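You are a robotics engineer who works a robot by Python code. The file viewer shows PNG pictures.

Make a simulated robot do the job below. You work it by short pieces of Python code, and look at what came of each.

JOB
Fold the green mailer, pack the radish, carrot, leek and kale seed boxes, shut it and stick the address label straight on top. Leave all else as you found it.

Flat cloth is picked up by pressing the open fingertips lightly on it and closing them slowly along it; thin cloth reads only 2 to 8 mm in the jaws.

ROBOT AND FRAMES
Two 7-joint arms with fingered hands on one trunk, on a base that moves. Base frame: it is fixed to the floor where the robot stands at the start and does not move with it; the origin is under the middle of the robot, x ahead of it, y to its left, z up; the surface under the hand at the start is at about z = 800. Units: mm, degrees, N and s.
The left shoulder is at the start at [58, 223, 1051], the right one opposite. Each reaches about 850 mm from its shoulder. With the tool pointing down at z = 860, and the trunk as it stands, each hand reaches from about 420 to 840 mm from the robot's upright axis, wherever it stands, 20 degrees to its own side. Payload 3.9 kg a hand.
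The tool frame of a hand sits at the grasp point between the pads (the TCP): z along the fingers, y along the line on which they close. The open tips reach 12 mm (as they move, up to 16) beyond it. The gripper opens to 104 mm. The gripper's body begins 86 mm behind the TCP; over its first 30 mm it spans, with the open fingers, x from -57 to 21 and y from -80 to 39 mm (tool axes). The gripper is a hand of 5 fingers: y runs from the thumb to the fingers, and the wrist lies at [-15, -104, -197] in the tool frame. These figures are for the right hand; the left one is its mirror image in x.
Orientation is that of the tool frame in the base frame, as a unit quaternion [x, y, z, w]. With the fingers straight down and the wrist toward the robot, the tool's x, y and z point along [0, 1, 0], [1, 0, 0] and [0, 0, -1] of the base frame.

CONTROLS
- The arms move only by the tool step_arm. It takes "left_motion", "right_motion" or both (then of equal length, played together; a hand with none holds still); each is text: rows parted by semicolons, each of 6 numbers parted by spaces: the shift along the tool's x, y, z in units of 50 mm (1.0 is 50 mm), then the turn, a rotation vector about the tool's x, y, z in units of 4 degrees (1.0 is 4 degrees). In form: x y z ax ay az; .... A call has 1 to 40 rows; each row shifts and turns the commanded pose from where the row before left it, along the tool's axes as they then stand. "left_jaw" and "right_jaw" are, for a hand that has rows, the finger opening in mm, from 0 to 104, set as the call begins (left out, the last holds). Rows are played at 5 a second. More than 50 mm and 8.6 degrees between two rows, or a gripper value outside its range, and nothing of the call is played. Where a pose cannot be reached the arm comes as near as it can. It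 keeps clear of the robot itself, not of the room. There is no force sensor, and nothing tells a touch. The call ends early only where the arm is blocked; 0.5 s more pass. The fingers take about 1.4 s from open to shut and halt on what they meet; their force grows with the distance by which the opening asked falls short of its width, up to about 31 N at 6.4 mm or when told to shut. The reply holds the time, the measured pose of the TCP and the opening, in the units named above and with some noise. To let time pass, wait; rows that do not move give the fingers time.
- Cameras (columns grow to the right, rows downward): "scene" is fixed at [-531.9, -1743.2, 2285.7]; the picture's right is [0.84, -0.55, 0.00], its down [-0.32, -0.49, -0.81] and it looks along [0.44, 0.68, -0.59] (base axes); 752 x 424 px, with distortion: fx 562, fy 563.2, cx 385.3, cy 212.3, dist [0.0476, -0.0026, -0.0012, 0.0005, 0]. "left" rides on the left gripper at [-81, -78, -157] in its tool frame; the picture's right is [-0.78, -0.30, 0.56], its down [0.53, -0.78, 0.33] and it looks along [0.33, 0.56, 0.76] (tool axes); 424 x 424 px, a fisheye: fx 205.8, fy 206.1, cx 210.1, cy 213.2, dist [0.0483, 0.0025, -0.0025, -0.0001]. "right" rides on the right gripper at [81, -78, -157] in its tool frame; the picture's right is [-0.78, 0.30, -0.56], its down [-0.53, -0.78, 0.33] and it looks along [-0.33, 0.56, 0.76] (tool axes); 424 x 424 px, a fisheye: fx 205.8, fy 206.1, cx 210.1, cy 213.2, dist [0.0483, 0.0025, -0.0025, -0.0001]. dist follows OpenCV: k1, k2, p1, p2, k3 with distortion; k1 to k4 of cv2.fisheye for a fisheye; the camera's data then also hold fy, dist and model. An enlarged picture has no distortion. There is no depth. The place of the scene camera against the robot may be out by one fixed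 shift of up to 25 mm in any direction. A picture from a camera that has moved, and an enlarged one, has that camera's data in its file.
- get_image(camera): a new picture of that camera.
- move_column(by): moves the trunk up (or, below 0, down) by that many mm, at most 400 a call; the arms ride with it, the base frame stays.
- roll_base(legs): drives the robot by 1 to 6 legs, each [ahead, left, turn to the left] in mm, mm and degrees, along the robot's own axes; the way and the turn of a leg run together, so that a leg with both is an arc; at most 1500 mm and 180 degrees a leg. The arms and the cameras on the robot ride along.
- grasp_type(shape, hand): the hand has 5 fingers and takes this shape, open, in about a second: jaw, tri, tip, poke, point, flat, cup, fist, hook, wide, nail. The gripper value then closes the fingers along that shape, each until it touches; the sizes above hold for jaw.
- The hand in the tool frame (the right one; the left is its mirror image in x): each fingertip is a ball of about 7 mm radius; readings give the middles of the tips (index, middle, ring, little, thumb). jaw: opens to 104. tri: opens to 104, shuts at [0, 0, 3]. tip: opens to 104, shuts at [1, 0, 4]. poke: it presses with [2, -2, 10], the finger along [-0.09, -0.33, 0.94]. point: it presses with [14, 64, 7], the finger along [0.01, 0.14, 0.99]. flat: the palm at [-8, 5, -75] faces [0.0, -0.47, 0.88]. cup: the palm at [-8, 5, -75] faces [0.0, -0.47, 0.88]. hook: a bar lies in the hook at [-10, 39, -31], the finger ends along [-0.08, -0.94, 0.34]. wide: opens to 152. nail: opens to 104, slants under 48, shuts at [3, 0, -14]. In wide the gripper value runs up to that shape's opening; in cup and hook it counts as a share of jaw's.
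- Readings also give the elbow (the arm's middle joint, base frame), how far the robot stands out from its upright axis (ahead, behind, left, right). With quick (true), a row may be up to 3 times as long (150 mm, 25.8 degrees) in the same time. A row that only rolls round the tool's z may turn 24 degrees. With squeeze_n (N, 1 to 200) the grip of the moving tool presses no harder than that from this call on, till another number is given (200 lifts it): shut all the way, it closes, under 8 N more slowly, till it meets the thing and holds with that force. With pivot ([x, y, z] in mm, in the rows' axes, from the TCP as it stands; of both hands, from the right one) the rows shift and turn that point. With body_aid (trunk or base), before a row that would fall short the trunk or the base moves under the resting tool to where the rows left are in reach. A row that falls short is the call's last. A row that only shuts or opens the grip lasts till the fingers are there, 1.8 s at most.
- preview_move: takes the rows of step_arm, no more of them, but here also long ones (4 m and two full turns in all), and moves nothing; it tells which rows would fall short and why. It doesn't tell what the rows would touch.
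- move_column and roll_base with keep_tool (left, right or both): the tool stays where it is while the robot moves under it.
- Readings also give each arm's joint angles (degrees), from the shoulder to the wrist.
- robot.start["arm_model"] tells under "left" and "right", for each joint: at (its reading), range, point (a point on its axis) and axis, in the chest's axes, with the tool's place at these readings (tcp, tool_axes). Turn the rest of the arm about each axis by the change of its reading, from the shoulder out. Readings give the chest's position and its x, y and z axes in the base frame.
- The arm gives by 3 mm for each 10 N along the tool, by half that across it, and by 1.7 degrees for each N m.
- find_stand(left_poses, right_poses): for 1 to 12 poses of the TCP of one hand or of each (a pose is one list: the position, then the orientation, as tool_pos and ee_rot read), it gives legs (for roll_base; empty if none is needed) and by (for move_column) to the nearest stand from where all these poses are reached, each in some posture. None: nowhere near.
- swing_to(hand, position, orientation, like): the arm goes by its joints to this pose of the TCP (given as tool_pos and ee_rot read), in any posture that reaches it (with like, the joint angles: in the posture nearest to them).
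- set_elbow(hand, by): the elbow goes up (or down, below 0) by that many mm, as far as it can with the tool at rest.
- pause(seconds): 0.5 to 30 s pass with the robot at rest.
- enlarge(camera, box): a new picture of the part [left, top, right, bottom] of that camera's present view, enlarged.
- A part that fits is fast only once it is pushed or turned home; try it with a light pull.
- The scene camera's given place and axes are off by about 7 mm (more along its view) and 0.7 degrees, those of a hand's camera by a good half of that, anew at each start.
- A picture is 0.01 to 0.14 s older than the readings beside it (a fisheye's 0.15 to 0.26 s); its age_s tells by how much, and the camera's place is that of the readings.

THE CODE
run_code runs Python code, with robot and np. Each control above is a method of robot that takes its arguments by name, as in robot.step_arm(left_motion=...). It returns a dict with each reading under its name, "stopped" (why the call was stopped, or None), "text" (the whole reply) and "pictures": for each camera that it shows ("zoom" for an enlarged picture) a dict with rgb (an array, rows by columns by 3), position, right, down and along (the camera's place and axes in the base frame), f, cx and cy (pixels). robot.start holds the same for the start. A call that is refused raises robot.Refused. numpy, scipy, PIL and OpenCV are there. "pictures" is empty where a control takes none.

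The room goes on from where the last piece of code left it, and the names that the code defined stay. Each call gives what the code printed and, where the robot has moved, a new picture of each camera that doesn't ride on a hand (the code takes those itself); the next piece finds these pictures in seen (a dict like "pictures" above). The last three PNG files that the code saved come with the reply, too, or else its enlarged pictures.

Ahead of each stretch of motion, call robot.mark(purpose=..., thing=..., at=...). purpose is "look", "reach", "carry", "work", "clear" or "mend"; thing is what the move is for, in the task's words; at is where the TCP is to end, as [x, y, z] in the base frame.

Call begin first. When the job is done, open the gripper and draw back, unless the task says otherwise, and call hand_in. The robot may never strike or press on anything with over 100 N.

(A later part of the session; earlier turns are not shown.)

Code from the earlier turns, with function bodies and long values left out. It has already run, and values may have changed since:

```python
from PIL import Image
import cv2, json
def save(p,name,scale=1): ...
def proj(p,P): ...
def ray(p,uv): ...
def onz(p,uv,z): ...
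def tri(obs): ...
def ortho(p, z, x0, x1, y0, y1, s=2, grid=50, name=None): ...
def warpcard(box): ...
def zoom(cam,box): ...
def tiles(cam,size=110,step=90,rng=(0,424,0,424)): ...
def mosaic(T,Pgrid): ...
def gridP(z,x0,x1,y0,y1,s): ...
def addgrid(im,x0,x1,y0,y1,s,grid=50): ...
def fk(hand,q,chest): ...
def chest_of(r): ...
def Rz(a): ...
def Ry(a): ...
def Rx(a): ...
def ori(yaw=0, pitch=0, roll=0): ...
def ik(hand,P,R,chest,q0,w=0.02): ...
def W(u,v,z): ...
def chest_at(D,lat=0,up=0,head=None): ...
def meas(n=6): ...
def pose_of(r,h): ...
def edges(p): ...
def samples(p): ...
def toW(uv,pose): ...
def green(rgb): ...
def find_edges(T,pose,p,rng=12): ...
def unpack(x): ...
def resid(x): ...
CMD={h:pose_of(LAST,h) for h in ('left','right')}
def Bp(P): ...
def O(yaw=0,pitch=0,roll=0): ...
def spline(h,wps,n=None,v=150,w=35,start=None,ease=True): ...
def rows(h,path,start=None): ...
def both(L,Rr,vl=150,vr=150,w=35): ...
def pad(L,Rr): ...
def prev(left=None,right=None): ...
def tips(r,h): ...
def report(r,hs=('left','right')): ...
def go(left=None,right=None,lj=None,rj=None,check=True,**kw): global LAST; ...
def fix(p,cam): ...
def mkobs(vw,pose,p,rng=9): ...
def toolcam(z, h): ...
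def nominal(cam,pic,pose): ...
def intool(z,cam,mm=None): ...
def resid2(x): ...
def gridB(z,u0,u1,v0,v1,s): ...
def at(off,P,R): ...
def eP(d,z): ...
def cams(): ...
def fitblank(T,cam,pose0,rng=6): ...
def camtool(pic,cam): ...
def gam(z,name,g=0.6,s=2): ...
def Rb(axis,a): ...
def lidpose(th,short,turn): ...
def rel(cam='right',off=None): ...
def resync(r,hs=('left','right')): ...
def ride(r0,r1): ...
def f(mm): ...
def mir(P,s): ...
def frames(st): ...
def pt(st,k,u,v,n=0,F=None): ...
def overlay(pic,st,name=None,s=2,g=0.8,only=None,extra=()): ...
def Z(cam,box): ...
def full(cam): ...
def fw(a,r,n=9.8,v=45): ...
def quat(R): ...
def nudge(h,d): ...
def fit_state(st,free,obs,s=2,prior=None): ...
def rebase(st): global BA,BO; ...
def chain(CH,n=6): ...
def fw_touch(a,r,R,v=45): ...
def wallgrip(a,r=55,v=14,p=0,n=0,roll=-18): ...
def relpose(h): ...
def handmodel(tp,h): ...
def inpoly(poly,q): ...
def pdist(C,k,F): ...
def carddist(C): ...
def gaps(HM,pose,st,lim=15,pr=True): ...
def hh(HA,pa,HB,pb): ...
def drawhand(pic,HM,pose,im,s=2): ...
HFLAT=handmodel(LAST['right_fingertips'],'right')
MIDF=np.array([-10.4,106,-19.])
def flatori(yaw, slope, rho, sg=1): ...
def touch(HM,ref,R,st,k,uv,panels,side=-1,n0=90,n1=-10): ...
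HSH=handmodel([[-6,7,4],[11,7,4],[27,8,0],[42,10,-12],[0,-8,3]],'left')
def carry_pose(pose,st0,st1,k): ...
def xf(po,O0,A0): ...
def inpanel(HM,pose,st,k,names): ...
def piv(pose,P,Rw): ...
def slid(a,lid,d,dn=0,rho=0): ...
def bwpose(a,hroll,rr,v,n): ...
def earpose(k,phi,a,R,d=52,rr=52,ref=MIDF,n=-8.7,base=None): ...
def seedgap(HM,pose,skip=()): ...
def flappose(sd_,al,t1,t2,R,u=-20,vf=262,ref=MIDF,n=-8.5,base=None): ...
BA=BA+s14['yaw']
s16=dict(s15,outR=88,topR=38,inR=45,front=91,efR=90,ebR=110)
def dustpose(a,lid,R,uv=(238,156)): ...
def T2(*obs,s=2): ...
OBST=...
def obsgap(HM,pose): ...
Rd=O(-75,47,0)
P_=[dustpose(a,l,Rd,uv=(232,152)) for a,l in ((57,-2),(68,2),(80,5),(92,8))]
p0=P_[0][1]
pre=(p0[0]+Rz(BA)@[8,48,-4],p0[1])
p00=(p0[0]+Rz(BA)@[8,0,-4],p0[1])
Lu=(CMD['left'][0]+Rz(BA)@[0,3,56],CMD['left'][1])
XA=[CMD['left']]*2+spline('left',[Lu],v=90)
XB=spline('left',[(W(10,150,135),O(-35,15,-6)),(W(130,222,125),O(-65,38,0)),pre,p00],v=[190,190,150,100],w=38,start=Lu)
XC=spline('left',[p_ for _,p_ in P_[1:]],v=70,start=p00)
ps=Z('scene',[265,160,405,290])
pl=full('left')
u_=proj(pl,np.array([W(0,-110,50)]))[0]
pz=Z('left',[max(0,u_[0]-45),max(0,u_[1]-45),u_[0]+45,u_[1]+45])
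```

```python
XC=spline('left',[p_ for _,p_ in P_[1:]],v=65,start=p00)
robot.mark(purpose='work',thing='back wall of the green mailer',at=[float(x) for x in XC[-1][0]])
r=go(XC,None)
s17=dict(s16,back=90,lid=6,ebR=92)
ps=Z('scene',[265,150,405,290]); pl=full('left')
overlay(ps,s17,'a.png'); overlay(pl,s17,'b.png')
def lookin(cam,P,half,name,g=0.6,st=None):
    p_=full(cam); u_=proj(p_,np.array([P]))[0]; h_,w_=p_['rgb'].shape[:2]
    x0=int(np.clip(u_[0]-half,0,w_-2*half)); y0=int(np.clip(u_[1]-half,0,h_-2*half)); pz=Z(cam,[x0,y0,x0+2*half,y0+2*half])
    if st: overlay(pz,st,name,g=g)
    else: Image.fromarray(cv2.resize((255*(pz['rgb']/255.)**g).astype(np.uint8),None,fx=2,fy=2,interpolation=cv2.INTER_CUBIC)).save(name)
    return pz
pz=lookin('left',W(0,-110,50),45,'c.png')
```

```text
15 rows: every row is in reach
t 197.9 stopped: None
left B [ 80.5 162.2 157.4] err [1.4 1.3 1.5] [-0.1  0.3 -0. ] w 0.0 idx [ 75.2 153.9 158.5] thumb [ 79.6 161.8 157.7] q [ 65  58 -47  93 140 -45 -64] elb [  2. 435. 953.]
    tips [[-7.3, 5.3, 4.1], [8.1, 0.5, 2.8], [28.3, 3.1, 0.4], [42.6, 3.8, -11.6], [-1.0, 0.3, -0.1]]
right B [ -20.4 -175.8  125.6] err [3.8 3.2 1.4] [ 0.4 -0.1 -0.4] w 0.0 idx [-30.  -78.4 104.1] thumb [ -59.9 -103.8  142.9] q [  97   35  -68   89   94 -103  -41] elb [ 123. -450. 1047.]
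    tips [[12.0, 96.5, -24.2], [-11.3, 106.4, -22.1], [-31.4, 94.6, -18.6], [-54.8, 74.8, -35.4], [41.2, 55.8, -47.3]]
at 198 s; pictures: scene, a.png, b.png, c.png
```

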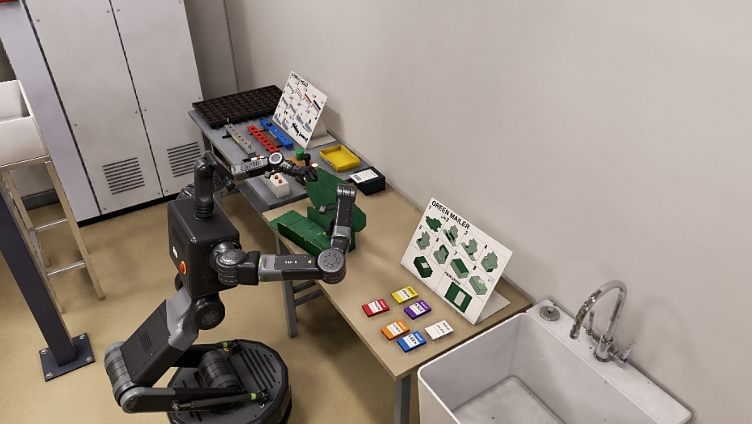

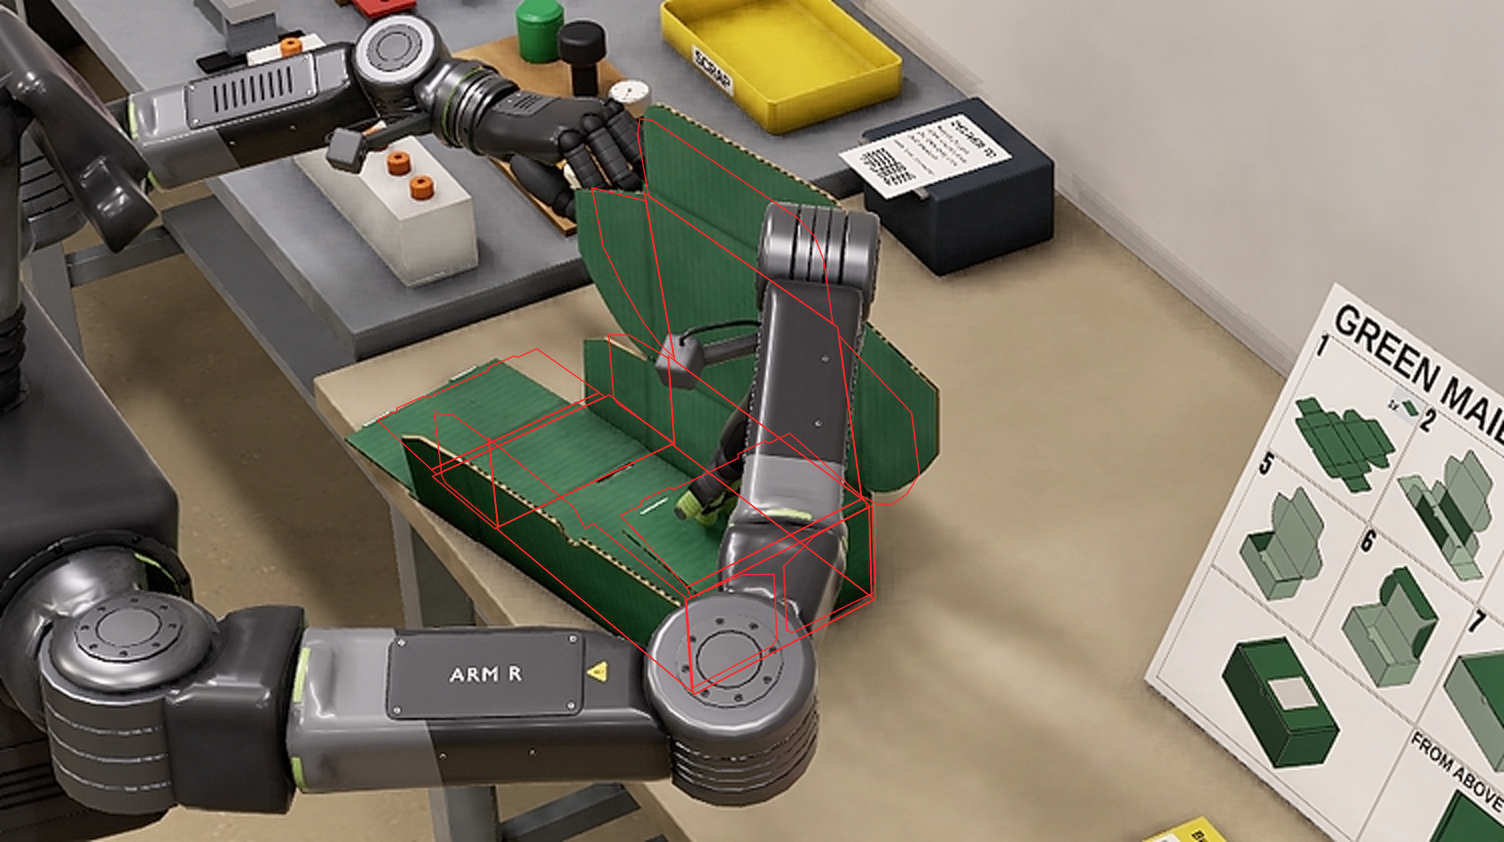

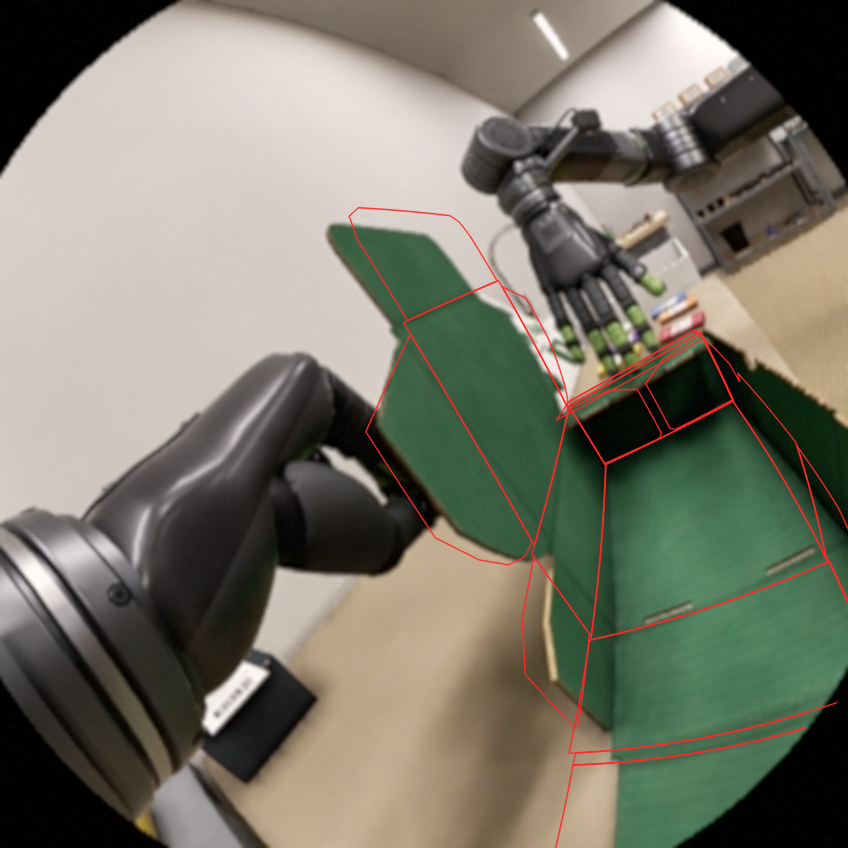

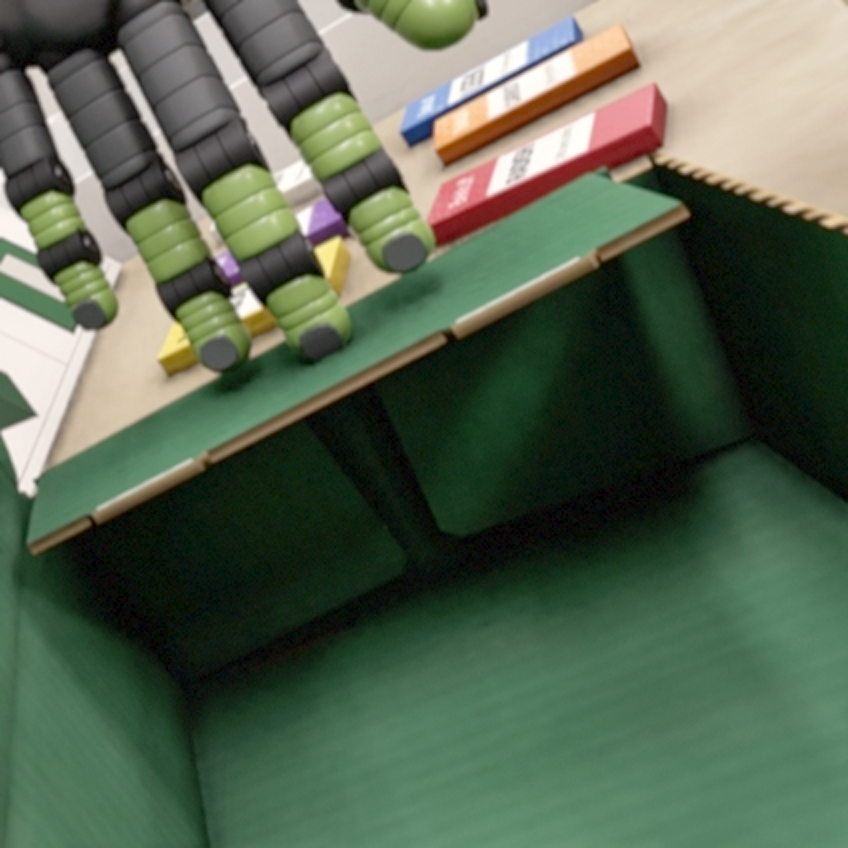

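```python
obs=[(ps,'inL',(71,285.2),(497,358)),(ps,'inL',(-71,285.2),(345,439)),(ps,'efL',(-140,187.5),(403,436)),(ps,'ebL',(140,187.5),(585,341)),(ps,'dustR',(276.5,-179.2),(939,390)),(ps,'dustL',(276.5,179.2),(577,191)),(ps,'front',(-158,-11),(578,542)),(ps,'lid',(308,107.7),(643,190)),(ps,'base',(77,-118.7),(873,593)),
(pl,'base',(25,111.6),(692,606)),(pl,'base',(56.5,111.6),(645,620)),(pl,'base',(-25,111.6),(767,572)),(pl,'base',(-56.5,111.6),(814,552)),(pl,'ebL',(140,187.5),(553,680)),(pl,'ebL',(84,187.5),(608,728)),
(pz,'inR',(71,-285.2),(30,548)),(pz,'inR',(-71,-285.2),(686,210)),(pz,'inR',(-74,-207),(603,171)),(pz,'front',(-158,-115.6),(655,160)),(pz,'back',(158,-115.6),(28,489)),(pz,'efR',(-84,-187.5),(440,530)),(pz,'ebR',(84,-187.5),(406,562)),(pz,'base',(-77,-116),(755,436)),(pz,'base',(77,-116),(190,683))]
s17=fit_state(s17,['du','dv','yaw','front','back','lid','ebR','efR','outR','topR','inR','dustL'],obs)
overlay(pz,s17,'a.png',g=0.6); overlay(ps,s17,'b.png')
for k,uv in (('ebR',(153,-162)),('ebR',(140,-187.5)),('efR',(-153,-162)),('efR',(-140,-187.5))):
    X_=pt(s17,k,*uv,0); print(k,Bp(X_).round(1))
```

```text
{'du': -7.5, 'dv': -1.4, 'yaw': 4.8, 'front': 82.4, 'back': 85.3, 'lid': 4.8, 'ebR': 94.8, 'efR': 92.6, 'outR': 92.3, 'topR': 55.3, 'inR': 26.2, 'dustL': 4.6} res [ 1.7  2.1  1.1  0.5  1.  -0.5 -1.1  0.  -2.5  1.7 -0.8 -1.3  1.5 -2.1
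  1.3 -2.7 -1.1 -0.3 -1.6 -1.3 -1.6  0.8 -0.8 -0.3 -0.5 -2.7  2.1 -1.5
  2.7  1.3 -0.8  0.5  1.  -0.6 -1.9  1.2  0.3 -2.8 -2.7  1.4  1.6 -1.4
 -0.5  0.1  3.9  0.2 -3.3  2.9]
ebR [  38.9 -109.6   81.4]
ebR [  12.4 -109.6   70.6]
efR [ -39.  -118.    83.4]
efR [ -12.2 -114.6   73.9]
at 198 s; pictures: a.png, b.png
```

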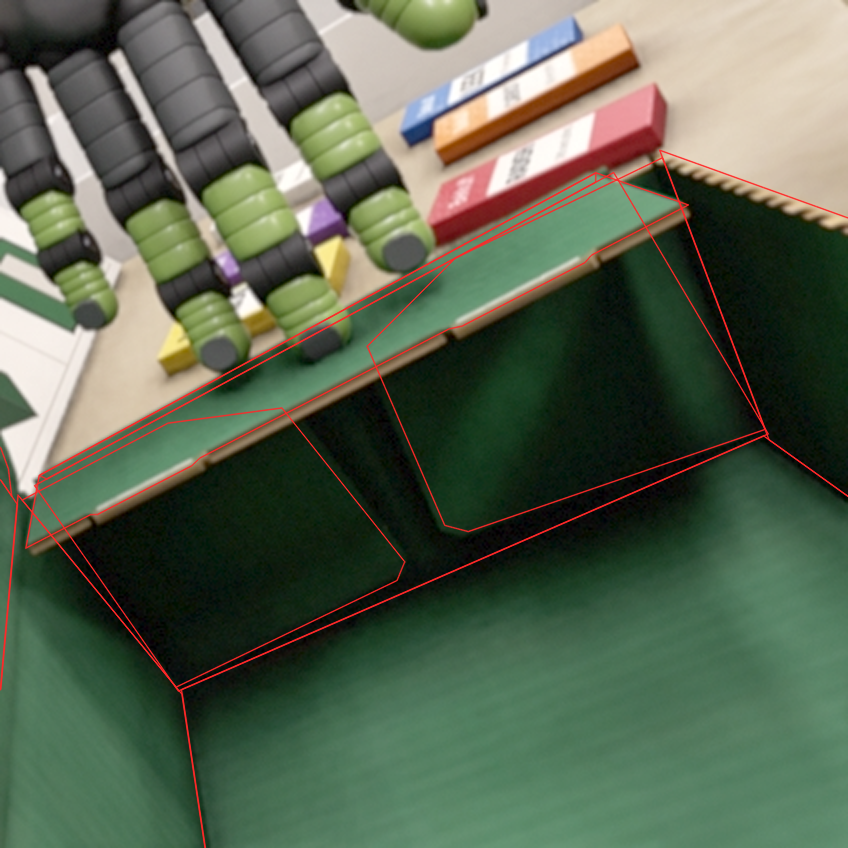

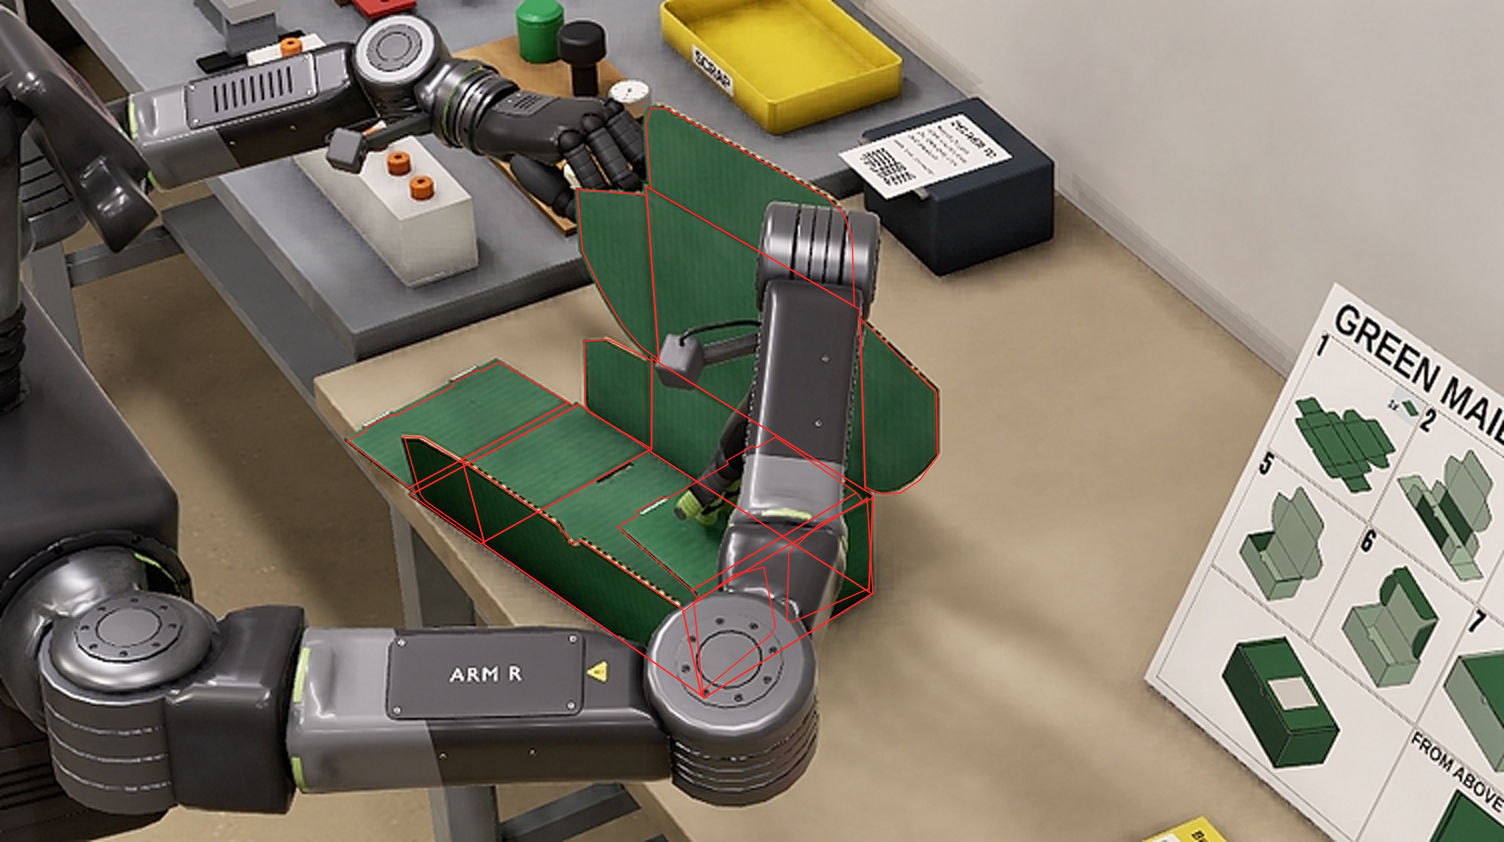

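```python
BO=W(s17['du'],s17['dv'],0); BA=BA+s17['yaw']; s17.update(du=0,dv=0,yaw=0); print(BO,BA)
HR=handmodel(r['right_fingertips'],'right'); pa=pose_of(r,'right')
c=inpanel(HR,pa,s17,'inR',['middle3','index3','ring3']); print(c, Bp(CMD['right'][0]+CMD['right'][1]@MIDF))
um=c['middle3'][1][0]
F3=[flappose('R',al,t/2,t/2,flatori(86,sl_,0),u=um-3,vf=vf,n=n_,base=dict(s17,back=89,lid=5)) for al,t,sl_,vf,n_ in ((89,98,62,262,-4),(89,115,69,262,-2),(89.5,132,76,262,-1))]
L1=(CMD['left'][0]+Rz(BA)@[-9,0,0],CMD['left'][1])
for st_,p_ in F3: print(Bp(p_[0]+p_[1]@MIDF).round(),(p_[0]+p_[1]@[-15,-104,-197]).round(),end=''); gaps(HFLAT,p_,st_,lim=25)
X=spline('right',[p_ for _,p_ in F3],v=40,w=18); XL=spline('left',[L1],n=3); prev(*pad(XL,X))
```

```text
[284.41837804 -54.95925961 799.4       ] 12.598921158610096
{'middle3': ([-6, -243, -22], [-5, -248, -7]), 'index3': ([-29, -237, -28], [-29, -243, -14]), 'ring3': ([13, -229, -25], [14, -234, -11])} [-10.71500928 -73.98750333  93.19670832]
[ -8. -60.  85.] [ 305. -188. 1149.]    inR -5 middle3[-8, -262, -4]
[ -8. -63.  66.] [ 301. -159. 1138.]    tuck 22 wristjoint[419, -105, 67], inR -7 middle3[-8, -262, -2]
[ -8. -71.  50.] [ 298. -134. 1125.]    tuck 12 wristjoint[406, -80, 65], ebR 21 little3[159, -161, 29], topR 21 little3[34, -236, 7], inR -8 middle3[-8, -262, -1]
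8 rows: every row is in reach
at 198 s; pictures: scene
```

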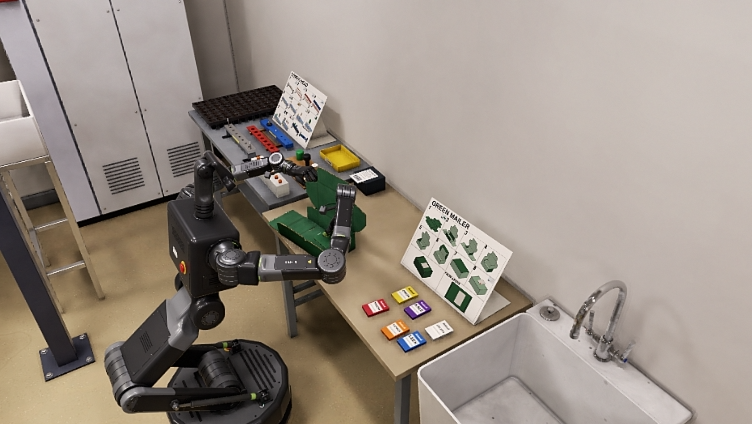

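```python
F3=[flappose('R',al,t/2,t/2,flatori(83,sl_,0),u=um-3,vf=vf,n=n_,base=dict(s17,back=89,lid=5)) for al,t,sl_,vf,n_ in ((89.5,98,62,250,-4),(89.5,115,69,251,-2),(89.5,131,76,252,-1))]
for st_,p_ in F3: print(Bp(p_[0]+p_[1]@MIDF).round(),end=''); gaps(HFLAT,p_,st_,lim=25)
X=spline('right',[p_ for _,p_ in F3],v=35,w=16); XL=spline('left',[L1],n=3)
robot.mark(purpose='work',thing='right inner wall of the green mailer',at=[float(x) for x in X[-1][0]])
r=go(XL,X)
s18=F3[-1][0]
ps=Z('scene',[280,190,380,280]); overlay(ps,s18,'a.png'); pr=full('right'); overlay(pr,s18,'b.png')
pz=lookin('left',W(0,-110,50),45,'c.png',st=s18)
```

```text
[ -8. -71.  86.]    topR 24 ring3[13, -235, 17], inR -5 middle3[-8, -250, -4]
[ -8. -72.  70.]    ebR 21 ring3[153, -184, 28], topR 19 little3[35, -235, -1], inR -7 middle3[-8, -251, -2]
[ -8. -78.  58.]    tuck 15 wristjoint[413, -87, 65], ebR 15 ring3[141, -183, 23], efR 23 index2[-151, -175, 32], outR 20 little3[35, -208, 27], topR 13 little3[35, -228, 4], inR -8 middle3[-8, -252, -1]
8 rows: every row is in reach
t 200.3 stopped: None
left B [ 90.8 155.1 157. ] err [-0.1  0.7  1.1] [-0.1  0.2  0. ] w 0.0 idx [ 84.8 147.3 158.1] thumb [ 89.8 154.8 157.3] q [ 64  59 -46  95 140 -44 -64] elb [ -4. 438. 953.]
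    tips [[-7.3, 5.3, 4.1], [8.1, 0.5, 2.8], [28.3, 3.1, 0.4], [42.6, 3.8, -11.6], [-1.0, 0.3, -0.1]]
right B [ -24.8 -156.   126. ] err [3.9 5.2 2.6] [ 0.7 -0.3 -0.1] w 0.0 idx [-26.2 -71.9  71.5] thumb [-56.7 -78.9 116.9] q [ 110   25  -91   87   94 -103  -34] elb [ 140. -398. 1111.]
    tips [[12.0, 96.5, -24.2], [-10.2, 105.1, -18.7], [-32.3, 95.0, -20.7], [-54.8, 74.8, -35.4], [41.2, 55.8, -47.3]]
at 200 s; pictures: scene, a.png, b.png, c.png
```

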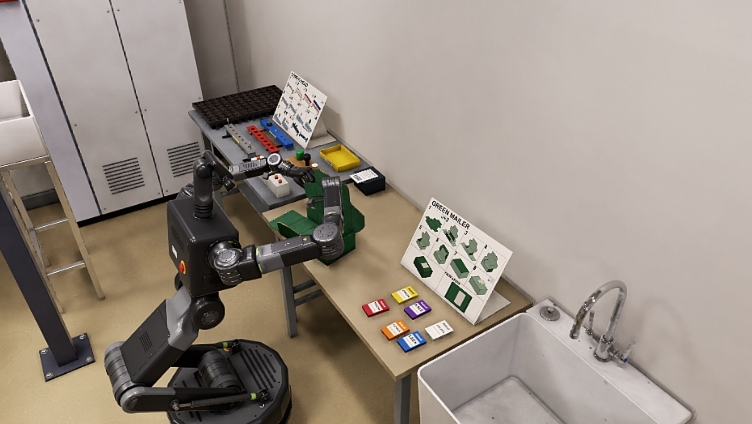

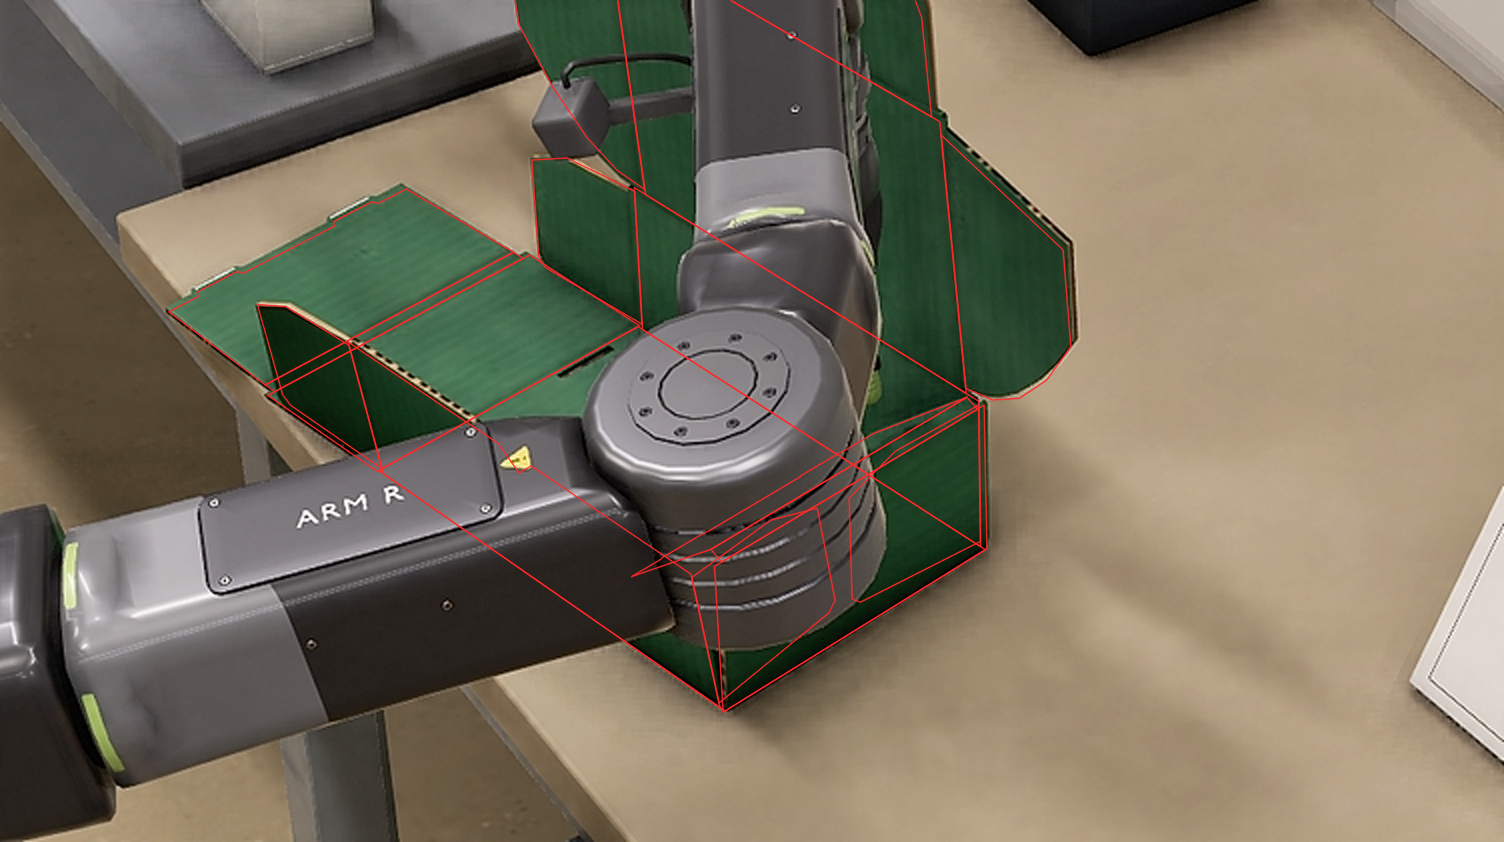

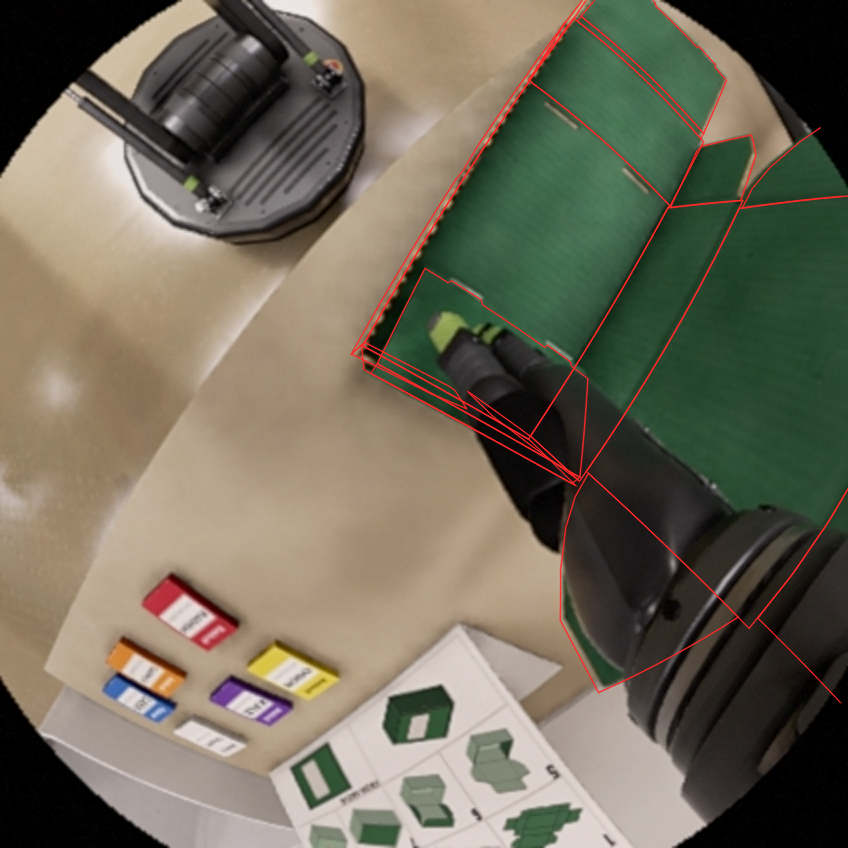

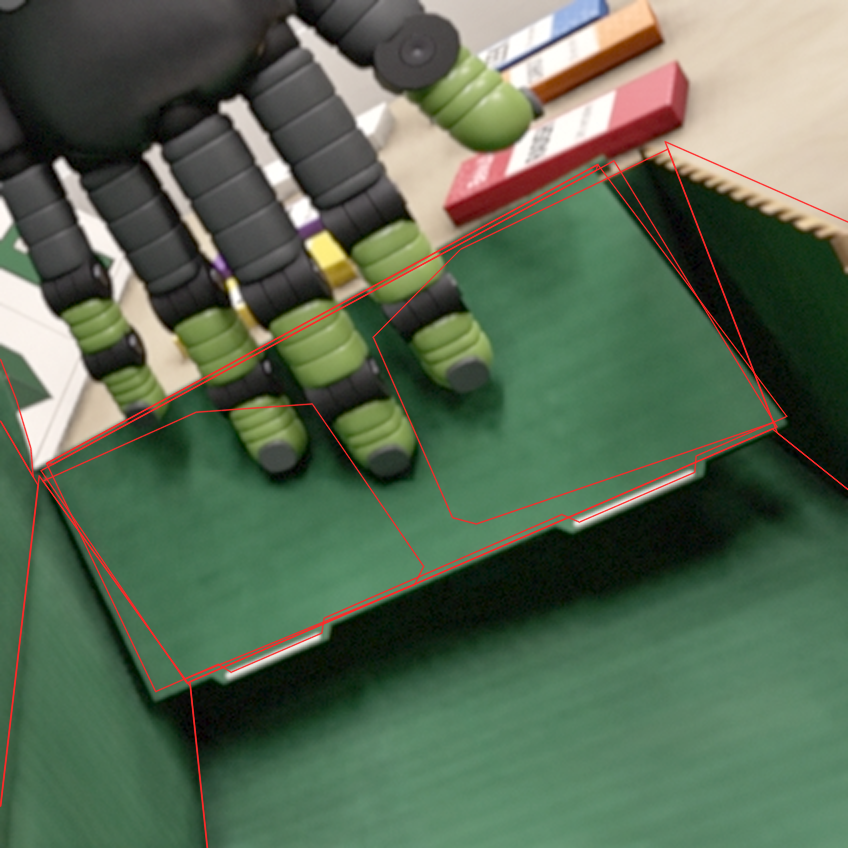

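```python
s18.update(front=84.5,back=86,lid=2)
print(r['chest position'],r['chest axes'],r['stands out'],r['robot x, y, heading'])
sfin=dict(s18,outR=90,topR=90,inR=90,ebR=90,efR=90)
Rfin=flappose('R',90,90,90,flatori(83,88,0),u=-8,vf=258,n=-6,base=sfin)[1]
print(Bp(Rfin[0]+Rfin[1]@MIDF).round()); gaps(HFLAT,Rfin,sfin,lim=20)
LIT=np.array([42.6,3.8,-11.6]); RING=np.array([28.3,3.1,0.4])
for yaw,pit,rol in ((0,50,25),(0,35,30),(-10,45,35),(10,45,20),(-20,45,45),(0,60,10)):
    Rl=O(yaw,pit,rol); p_=touch(HSH,RING,Rl,sfin,'outR',(-42,-178),['outR','front'],side=-1,n0=80)
    print((yaw,pit,rol),Bp(p_[0]).round(),(p_[0]+p_[1]@[15,-104,-197]).round(),hh(HSH,p_,HFLAT,Rfin),hh(HSH,p_,HFLAT,CMD['right']),end=''); gaps(HSH,p_,sfin,lim=14)
    XL=spline('left',[(W(60,200,160),CMD['left'][1]),(W(-70,110,140),O(-55,25,5)),(W(-125,-40,105),O(-30,28,15)),(W(-125,-160,75),O(yaw-8,pit-5,rol)),p_],v=190,w=38); prev(XL,None)
```

```text
[-196.3, -54.0, 1058.2] [[0.9859, 0.0021, -0.1673], [-0.0023, 1.0, -0.0011], [0.1673, 0.0015, 0.9859]] [607.0, 423.0, 573.0, 406.0] [-216.0, -57.0, 0.1]
[  -8. -105.   32.]
    front 18 thumb3[-162, -100, 28], ebR -5 little3[139, -161, 3], efR 2 middle3[-100, -187, 10], outR -2 little3[36, -184, 6], topR -7 little2[34, -208, 2], inR -9 little3[35, -216, 0]
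(0, 50, 25) [ -35. -160.   51.] [  97. -332.  890.] (15, 'little3', 'thumb3') (35, 'little3', 'index2')    efR 3 little3[-150, -149, -11], outR -0 little3[-51, -194, -8], topR 1 little3[-51, -191, 5], inR 7 little3[-51, -212, 16]
21 rows: left hand would fall short: row 8, 9, 10, 11, 12, 13, 14, 15, 16, 17 (row 8: joint 4 at its end (1 is at the shoulder); short by 28.0 mm and 6.0 degrees; no clear posture reaches the last pose from here; it does with the base -71.0 mm ahead and -71.0 to the left; it does with the tool turned by [-19.0, -4.0, -23.0] degrees about the base axes; with body_aid the robot looks for a place from which the rows are in reach)
(0, 35, 30) [ -37. -157.   48.] [ 119. -341.  934.] (15, 'little3', 'thumb3') (34, 'little3', 'index2')    efR 3 little3[-151, -153, -11], outR -0 little3[-46, -196, -8], topR 0 little3[-46, -191, 3], inR 7 little3[-46, -210, 16]
21 rows: left hand would fall short: row 8, 9, 10, 11, 12, 13, 14, 15, 16, 17 (row 8: joint 4 at its end (1 is at the shoulder); short by 24.0 mm and 5.0 degrees; no clear posture reaches the last pose from here; it does with the base 0.0 mm ahead and -200.0 to the left; it does with the tool turned by [-24.0, -5.0, -17.0] degrees about the base axes; with body_aid the robot looks for a place from which the rows are in reach)
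(-10, 45, 35) [ -37. -157.   48.] [  94. -326.  894.] (15, 'little3', 'thumb3') (35, 'little3', 'index2')    efR 3 little3[-151, -151, -12], outR -0 little3[-49, -196, -9], topR 1 little3[-49, -191, 4], inR 7 little3[-49, -211, 16]
21 rows: left hand would fall short: row 8, 9, 10, 11, 12, 13, 14, 15, 16, 17 (row 8: joint 4 at its end (1 is at the shoulder); short by 22.0 mm and 5.0 degrees; no clear posture reaches the last pose from here; it does with the base -71.0 mm ahead and -71.0 to the left; it does with the tool turned by [-6.0, -18.0, -24.0] degrees about the base axes; with body_aid the robot looks for a place from which the rows are in reach)
(10, 45, 20) [ -33. -160.   52.] [ 115. -347.  913.] (14, 'little3', 'thumb3') (35, 'little1', 'thumb2')    efR 3 little3[-150, -150, -11], outR -0 little3[-50, -194, -8], topR 1 little3[-50, -192, 5], inR 7 little3[-50, -212, 15]
22 rows: left hand would fall short: row 8, 9, 10, 11, 12, 13, 14, 15, 16, 17, 18 (row 8: joint 4 at its end (1 is at the shoulder); short by 21.0 mm and 4.0 degrees; no clear posture reaches the last pose from here; it does with the base 0.0 mm ahead and -200.0 to the left; it does with the tool turned by [-20.0, -8.0, -21.0] degrees about the base axes; with body_aid the robot looks for a place from which the rows are in reach)
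(-20, 45, 45) [ -38. -154.   45.] [  86. -318.  877.] (15, 'little3', 'thumb3') (35, 'little3', 'index2')    efR 3 little3[-151, -151, -11], outR -0 little3[-49, -196, -8], topR 1 little3[-49, -191, 4], inR 7 little3[-49, -211, 16], table 0 cam
21 rows: left hand would fall short: row 8, 9, 10, 11, 12, 13, 14, 15, 16, 17 (row 8: joint 4 at its end (1 is at the shoulder); short by 26.0 mm and 6.0 degrees; no clear posture reaches the last pose from here; it does with the base -71.0 mm ahead and -71.0 to the left; it does with the tool turned by [-6.0, -14.0, -26.0] degrees about the base axes; with body_aid the robot looks for a place from which the rows are in reach)
(0, 60, 10) [ -40. -166.   56.] [  69. -293.  864.] (13, 'little2', 'thumb3') (32, 'little1', 'thumb3')    efR 3 little3[-147, -148, -11], outR -0 little3[-51, -191, -8], topR 0 little3[-55, -191, 2], inR 7 little3[-51, -215, 15]
21 rows: left hand would fall short: row 8, 9, 10, 11, 12, 13, 14, 15, 16, 17 (row 8: joint 4 at its end (1 is at the shoulder); short by 24.0 mm and 5.0 degrees; no clear posture reaches the last pose from here; it does with the base -71.0 mm ahead and -71.0 to the left; it does with the tool turned by [-7.0, -2.0, -13.0] degrees about the base axes; with body_aid the robot looks for a place from which the rows are in reach)
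at 200 s; pictures: scene
```

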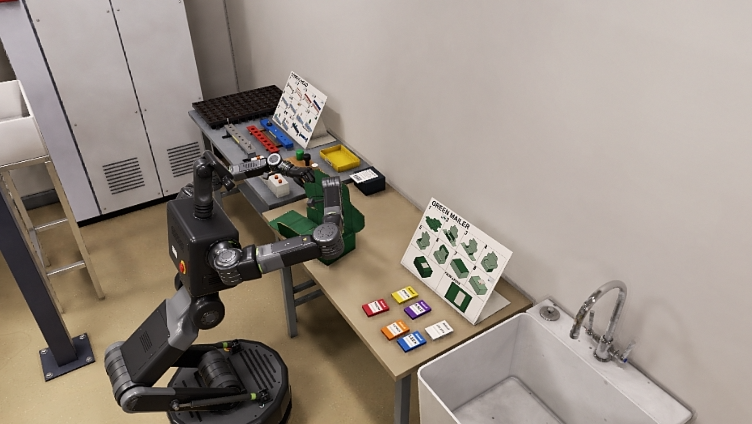

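```python
print(r["right joints allow a turn about the tool's z of"]); print([ (j['range']) for j in robot.start['arm_model']['right']['joints']] if 'joints' in robot.start['arm_model']['right'] else robot.start['arm_model']['right'].keys())
HR=handmodel(r['right_fingertips'],'right'); names=np.array(HR[2])
IDXa=np.array(r['right_fingertips'][0]); THa=np.array(r['right_fingertips'][4])
def parts(pose,st,HM=HR):
    C=HM[0]@pose[1].T+pose[0]; F=frames(st); nm=np.array(HM[2]); out={}
    for grp,ks in (('index',['inR']),('middle',['inR']),('thumb',['outR','topR']),('palm',['topR','outR','inR']),('ring',['inR'])):
        m=np.array([n.startswith(grp) for n in nm]); best=(1e9,)
        for k in ks:
            d,q=pdist(C[m],k,F); d=d-HM[1][m]; i=d.argmin()
            if d[i]<best[0]: best=(d[i],nm[m][i],k,q[i].round().astype(int).tolist())
        out[grp]=best
    return out
def show(o): print('    '+'; '.join('%s %.1f %s'%(v[1],v[0],v[3]) for v in o.values()))
def stt(th,al=90): return dict(s18,outR=al,topR=th/2,inR=th/2,ebR=90,efR=90)
show(parts(pose_of(r,'right'),stt(131,89.5)))
for sl_ in (45,52,58):
  for vf in (243,248,253):
    st_=stt(135); p_=at(IDXa,pt(st_,'inR',-12,-vf,-8.6),flatori(90,sl_,-90)); print(sl_,vf,Bp(p_[0]+p_[1]@THa).round(),end=''); show(parts(p_,st_))
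```

```text
[170.0, -70.0]
dict_keys(['at', 'range', 'point', 'axis', 'slides', 'tcp', 'tool_axes'])
    index3 6.9 [-26, -248, -16]; middle3 -1.3 [-4, -253, -7]; thumb3 36.2 [-57, -251, -14]; palm 68.0 [24, -174, -79]; ring3 0.3 [17, -241, -9]
45 243 [ -13. -134.   79.]    index3 -0.1 [-12, -243, -9]; middle1 20.4 [-17, -211, -31]; thumb3 5.7 [-13, -196, -15]; palm 41.8 [-28, -196, -59]; ring1 40.5 [-15, -204, -51]
45 248 [ -13. -131.   75.]    index3 -0.0 [-12, -248, -9]; middle1 19.9 [-18, -205, -31]; thumb3 2.2 [-13, -192, -12]; palm 37.1 [-28, -198, -54]; ring1 40.0 [-17, -199, -50]
45 253 [ -13. -127.   72.]    index3 -0.0 [-12, -253, -9]; middle1 19.8 [-18, -210, -31]; thumb3 -1.4 [-13, -188, -8]; palm 32.4 [-28, -200, -50]; ring1 39.5 [-17, -204, -50]
52 243 [ -13. -132.   85.]    index3 -0.1 [-12, -243, -9]; middle3 20.7 [-11, -256, -29]; thumb3 4.0 [-13, -188, -7]; palm 45.0 [-28, -207, -62]; ring3 43.9 [-8, -249, -53]
52 248 [ -13. -129.   82.]    index3 -0.0 [-12, -248, -9]; middle3 20.7 [-11, -261, -29]; thumb3 0.2 [-13, -198, -10]; palm 40.4 [-28, -209, -58]; ring3 43.9 [-8, -254, -53]
52 253 [ -13. -125.   78.]    index3 -0.0 [-12, -253, -9]; middle3 20.7 [-11, -266, -29]; thumb3 -3.3 [-13, -195, -6]; palm 35.9 [-28, -211, -53]; ring3 43.9 [-8, -259, -53]
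58 243 [ -13. -130.   91.]    index3 -0.1 [-12, -243, -9]; middle3 19.3 [-11, -258, -28]; thumb3 3.9 [-13, -192, -11]; palm 47.5 [-28, -217, -64]; ring3 43.0 [-8, -253, -52]
58 248 [ -13. -126.   87.]    index3 -0.0 [-12, -248, -9]; middle3 19.3 [-11, -263, -28]; thumb3 -1.0 [-13, -194, -7]; palm 43.3 [-28, -219, -59]; ring3 43.0 [-8, -258, -52]
58 253 [ -13. -123.   83.]    index3 -0.0 [-12, -253, -9]; middle3 19.3 [-11, -268, -28]; thumb3 -5.5 [-13, -196, -2]; palm 39.2 [-28, -221, -55]; ring3 43.0 [-8, -263, -52]
at 200 s; pictures: none, as the robot has not moved
```

```python
def fingerpose(R,st,vf,uc,pen=3.0):
    # lowest of index/middle tips lies on the inner wall at vf
    Q,t=frames(st)['inR']; tp=np.array(r['right_fingertips'][:3])@R.T; nn=-(tp@Q)[:,2]; i=nn.argmin()
    P=pt(st,'inR',uc,-vf,-8.6+pen)-tp[i]; return (P,R),i
SP=[]
for sl_,rho,yaw,vf,uc in ((73,-15,84,253,-6),(68,-35,86,251,-16),(60,-55,88,249,-18),(52,-75,89,249,-16),(46,-90,90,249,-14)):
    p_,i=fingerpose(flatori(yaw,sl_,rho),stt(134),vf,uc); SP.append(p_); print(sl_,rho,i,Bp(p_[0]+p_[1]@THa).round(),Bp(p_[0]+p_[1]@IDXa).round(),Bp(p_[0]+p_[1]@MIDF).round(),end=''); show(parts(p_,stt(134))); gaps(HR,p_,stt(134),lim=10,pr=False)
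CL=[]
from scipy.optimize import brentq
def scis(th,vf,pen=3.0,tg=-1.5,uc=-14):
    st_=stt(th)
    def pz_(sl_): return at(IDXa,pt(st_,'inR',uc,-vf,-8.6+pen),flatori(90,sl_,-90))
    sl_=brentq(lambda x:-118.7-9.7-tg-Bp(pz_(x)[0]+pz_(x)[1]@THa)[1],20,125); return sl_,pz_(sl_)
for th,vf in ((146,252),(158,255),(168,257),(177,259)):
    sl_,p_=scis(th,vf); CL.append(p_); print(th,round(sl_),Bp(p_[0]+p_[1]@THa).round(),Bp(p_[0]+p_[1]@IDXa).round(),(p_[0]+p_[1]@[-15,-104,-197]).round(),end=''); show(parts(p_,stt(th))); gaps(HR,p_,stt(th),lim=15)
X=spline('right',SP+CL,v=60,w=35); print(len(X)); prev(None,X)
```

```text
73 -15 1 [-59. -97. 109.] [-28. -80.  66.] [ -6. -74.  57.]    index3 -0.9 [-28, -243, -8]; middle3 -3.0 [-6, -253, -6]; thumb3 17.8 [-59, -230, -16]; palm 60.7 [-30, -254, -62]; ring3 2.6 [16, -244, -11]
68 -35 0 [ -43. -107.   97.] [-16. -76.  59.] [  3. -62.  54.]    index3 -3.1 [-16, -251, -6]; middle3 2.9 [4, -264, -12]; thumb3 2.4 [-43, -216, -8]; palm 51.1 [-23, -247, -56]; ring3 15.3 [24, -258, -24]
60 -55 0 [ -37. -121.   90.] [-18. -78.  61.] [ -4. -57.  60.]    index3 -3.0 [-18, -249, -6]; middle3 10.9 [-4, -263, -20]; thumb3 -2.9 [-37, -200, -7]; palm 45.7 [-30, -230, -59]; ring3 28.9 [12, -258, -38]
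52 -75 0 [ -26. -129.   80.] [-16. -78.  61.] [-10. -54.  65.]    index3 -3.0 [-16, -249, -6]; middle3 16.5 [-9, -262, -25]; thumb3 0.1 [-26, -197, -10]; palm 39.8 [-31, -157, -27]; ring3 38.1 [0, -255, -47]
46 -90 0 [ -15. -131.   74.] [-14. -78.  61.] [-14. -54.  68.]    index3 -3.0 [-14, -249, -6]; middle1 18.3 [-20, -207, -29]; thumb3 2.9 [-15, -191, -13]; palm 36.0 [-30, -248, -22]; ring1 38.4 [-19, -202, -49]
146 67 [ -15. -127.   83.] [-14. -82.  51.] [ 248. -224. 1099.]    index3 -3.1 [-14, -252, -6]; middle3 16.7 [-13, -266, -25]; thumb3 -1.6 [-15, -200, -8]; palm 37.4 [-30, -160, -28]; ring3 40.3 [-10, -261, -49]
    efR 5 thumb3[-152, -185, -11], outR -2 thumb3[-15, -200, -8], topR -2 thumb3[-15, -192, -2], inR -3 index3[-14, -252, -6]
158 78 [ -15. -127.   81.] [-14. -88.  42.] [ 240. -185. 1099.]    index3 -3.1 [-14, -255, -6]; middle3 17.1 [-13, -269, -26]; thumb3 -1.6 [-15, -198, -8]; palm 34.0 [-30, -162, -25]; ring3 40.6 [-10, -263, -49]
    efR 4 thumb3[-150, -185, -11], outR -2 thumb3[-15, -198, -8], topR -1 thumb3[-15, -191, 0], inR -3 index3[-14, -255, -6]
168 87 [ -15. -127.   81.] [-14. -96.  36.] [ 232. -149. 1095.]    index3 -3.1 [-14, -257, -6]; middle3 17.2 [-13, -271, -26]; thumb3 -1.6 [-15, -198, -8]; palm 32.1 [-30, -164, -25]; ring3 40.6 [-10, -265, -49]
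    efR 4 thumb3[-150, -185, -11], outR -2 thumb3[-15, -198, -8], topR -1 thumb3[-15, -191, 1], inR -3 index3[-14, -257, -6]
177 96 [ -15. -127.   81.] [ -14. -103.   31.] [ 225. -117. 1085.]    index3 -3.0 [-14, -259, -6]; middle3 17.2 [-13, -273, -26]; thumb3 -1.6 [-15, -198, -8]; palm 30.4 [-30, -166, -25]; ring3 40.6 [-10, -267, -49]
    base 8 middle3[-13, -82, 17], efR 4 index3[-100, -181, 13], outR -2 thumb3[-15, -198, -8], topR -1 thumb3[-15, -191, 1], inR -3 index3[-14, -259, -6], table 11 middle3
26
26 rows: every row is in reach
at 200 s; pictures: scene
```

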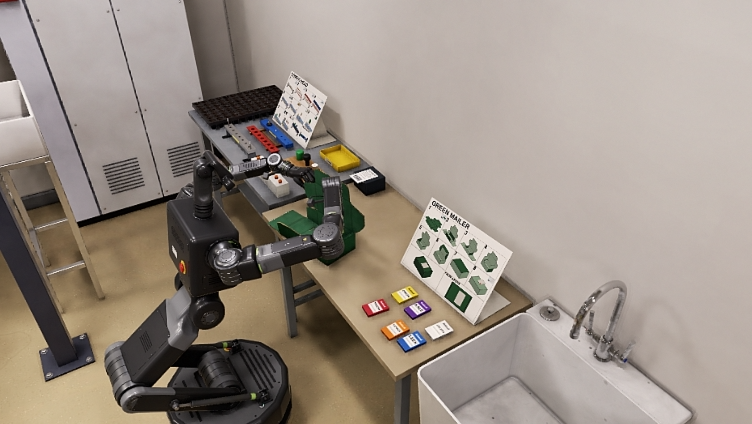

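```python
SP=[]
for sl_,rho,yaw,vf,uc in ((75,-15,84,253,-6),(73,-35,86,250,-18),(67,-55,88,246,-18),(56,-75,89,247,-16),(46,-90,90,251,-14)):
    p_,i=fingerpose(flatori(yaw,sl_,rho),stt(134),vf,uc); SP.append(p_); print(sl_,rho,i,Bp(p_[0]+p_[1]@THa).round(),Bp(p_[0]+p_[1]@IDXa).round(),end=''); show(parts(p_,stt(134)))
CL=[]
for th,vf in ((145,257),(157,260),(168,262),(177,263)):
    sl_,p_=scis(th,vf,pen=2.5,tg=-1); CL.append(p_); print(th,round(sl_),Bp(p_[0]+p_[1]@THa).round(),Bp(p_[0]+p_[1]@IDXa).round(),Bp(p_[0]+p_[1]@MIDF).round())
Lh=(W(-2,58,6),O(-70,12,0))
Lw=[(W(92,200,155),O(-80,45,0)),(W(35,195,140),O(-76,38,0)),(W(0,110,85),O(-72,20,0)),(W(-2,62,35),O(-70,12,0)),Lh]
XL=spline('left',Lw,v=[110,130,160,130,55],w=35)
for p_ in XL: print(Bp(p_[0]).round(),obsgap(HSH,p_),end=''); gaps(HSH,p_,s18,lim=12)
print([hh(HSH,Lh,HR,p_) for p_ in SP+CL]); prev(XL,None)
```

```text
75 -15 1 [-59. -95. 110.] [-28. -80.  66.]    index3 -0.5 [-28, -243, -8]; middle3 -3.0 [-6, -253, -6]; thumb3 19.6 [-59, -232, -16]; palm 62.3 [-29, -171, -71]; ring3 2.8 [16, -244, -11]
73 -35 0 [ -45. -104.  100.] [-18. -77.  60.]    index3 -3.0 [-18, -250, -6]; middle3 1.7 [2, -264, -10]; thumb3 6.6 [-45, -220, -10]; palm 55.2 [-25, -254, -55]; ring3 14.4 [22, -259, -23]
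67 -55 0 [ -37. -119.   97.] [-18. -80.  63.]    index3 -3.0 [-18, -246, -6]; middle3 9.0 [-4, -262, -18]; thumb3 3.1 [-37, -205, -13]; palm 51.8 [-29, -240, -61]; ring3 27.5 [12, -259, -36]
56 -75 0 [ -26. -128.   85.] [-16. -79.  62.]    index3 -3.1 [-16, -247, -6]; middle3 15.5 [-9, -261, -24]; thumb3 0.3 [-26, -192, -6]; palm 43.3 [-31, -156, -33]; ring3 37.6 [0, -256, -46]
46 -90 0 [ -15. -130.   73.] [-14. -76.  59.]    index3 -3.0 [-14, -251, -6]; middle1 18.3 [-20, -209, -29]; thumb3 1.5 [-15, -189, -11]; palm 34.2 [-30, -247, -21]; ring1 38.2 [-19, -204, -49]
145 59 [ -15. -127.   72.] [-14. -78.  48.] [-14. -53.  50.]
157 72 [ -15. -127.   73.] [-14. -85.  38.] [-14. -61.  35.]
168 85 [ -15. -127.   75.] [-14. -94.  31.] [-14. -71.  22.]
177 95 [ -15. -127.   77.] [ -14. -102.   27.] [-14. -81.  15.]
[ 92. 161. 156.] (61, 'block', 'wristjoint')    dustL -10 index1[278, 171, -1]
[ 95. 178. 156.] (62, 'block', 'wristjoint')    dustL -4 index1[270, 181, -6]
[ 94. 197. 155.] (65, 'block', 'wristjoint')    dustL 5 index3[233, 187, -11]
[ 83. 201. 154.] (71, 'block', 'wristjoint')    dustL 4 index3[231, 192, 0]
[ 52. 200. 147.] (82, 'block', 'wristjoint')    dustL 8 ring2[242, 196, -3]
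[ 33. 193. 138.] (94, 'block', 'wristjoint')    dustL 11 ring1[256, 191, 18]
[ 21. 172. 124.] (107, 'block', 'wristjoint')    dustL 8 little2[228, 183, 17]
[ 10. 142. 107.] (125, 'block', 'wristjoint')    
[  1. 115.  89.] (146, 'block', 'wristjoint')    
[-2. 93. 70.] (161, 'block', 'wristjoint')    
[-2. 72. 51.] (175, 'block', 'wristjoint')    
[-2. 62. 34.] (184, 'block', 'wristjoint')    
[-2. 60. 22.] (180, 'block', 'wristjoint')    base 5 thumb3[-4, 66, 15], table 8 thumb3
[-2. 58. 12.] (177, 'block', 'wristjoint')    base -4 thumb3[-4, 65, 6], table -2 thumb3
[-2. 58.  7.] (176, 'block', 'wristjoint')    base -9 thumb3[-4, 65, 1], table -6 thumb3
[-2. 58.  6.] (176, 'block', 'wristjoint')    base -9 thumb3[-4, 65, 0], table -8 thumb3
[(96, 'middle1', 'middle3'), (79, 'middle1', 'ring3'), (70, 'middle1', 'little3'), (67, 'index1', 'ring3'), (67, 'index1', 'ring3'), (60, 'index1', 'little3'), (52, 'index1', 'little3'), (53, 'index1', 'little3'), (57, 'index1', 'little3')]
16 rows: every row is in reach
at 200 s; pictures: scene
```

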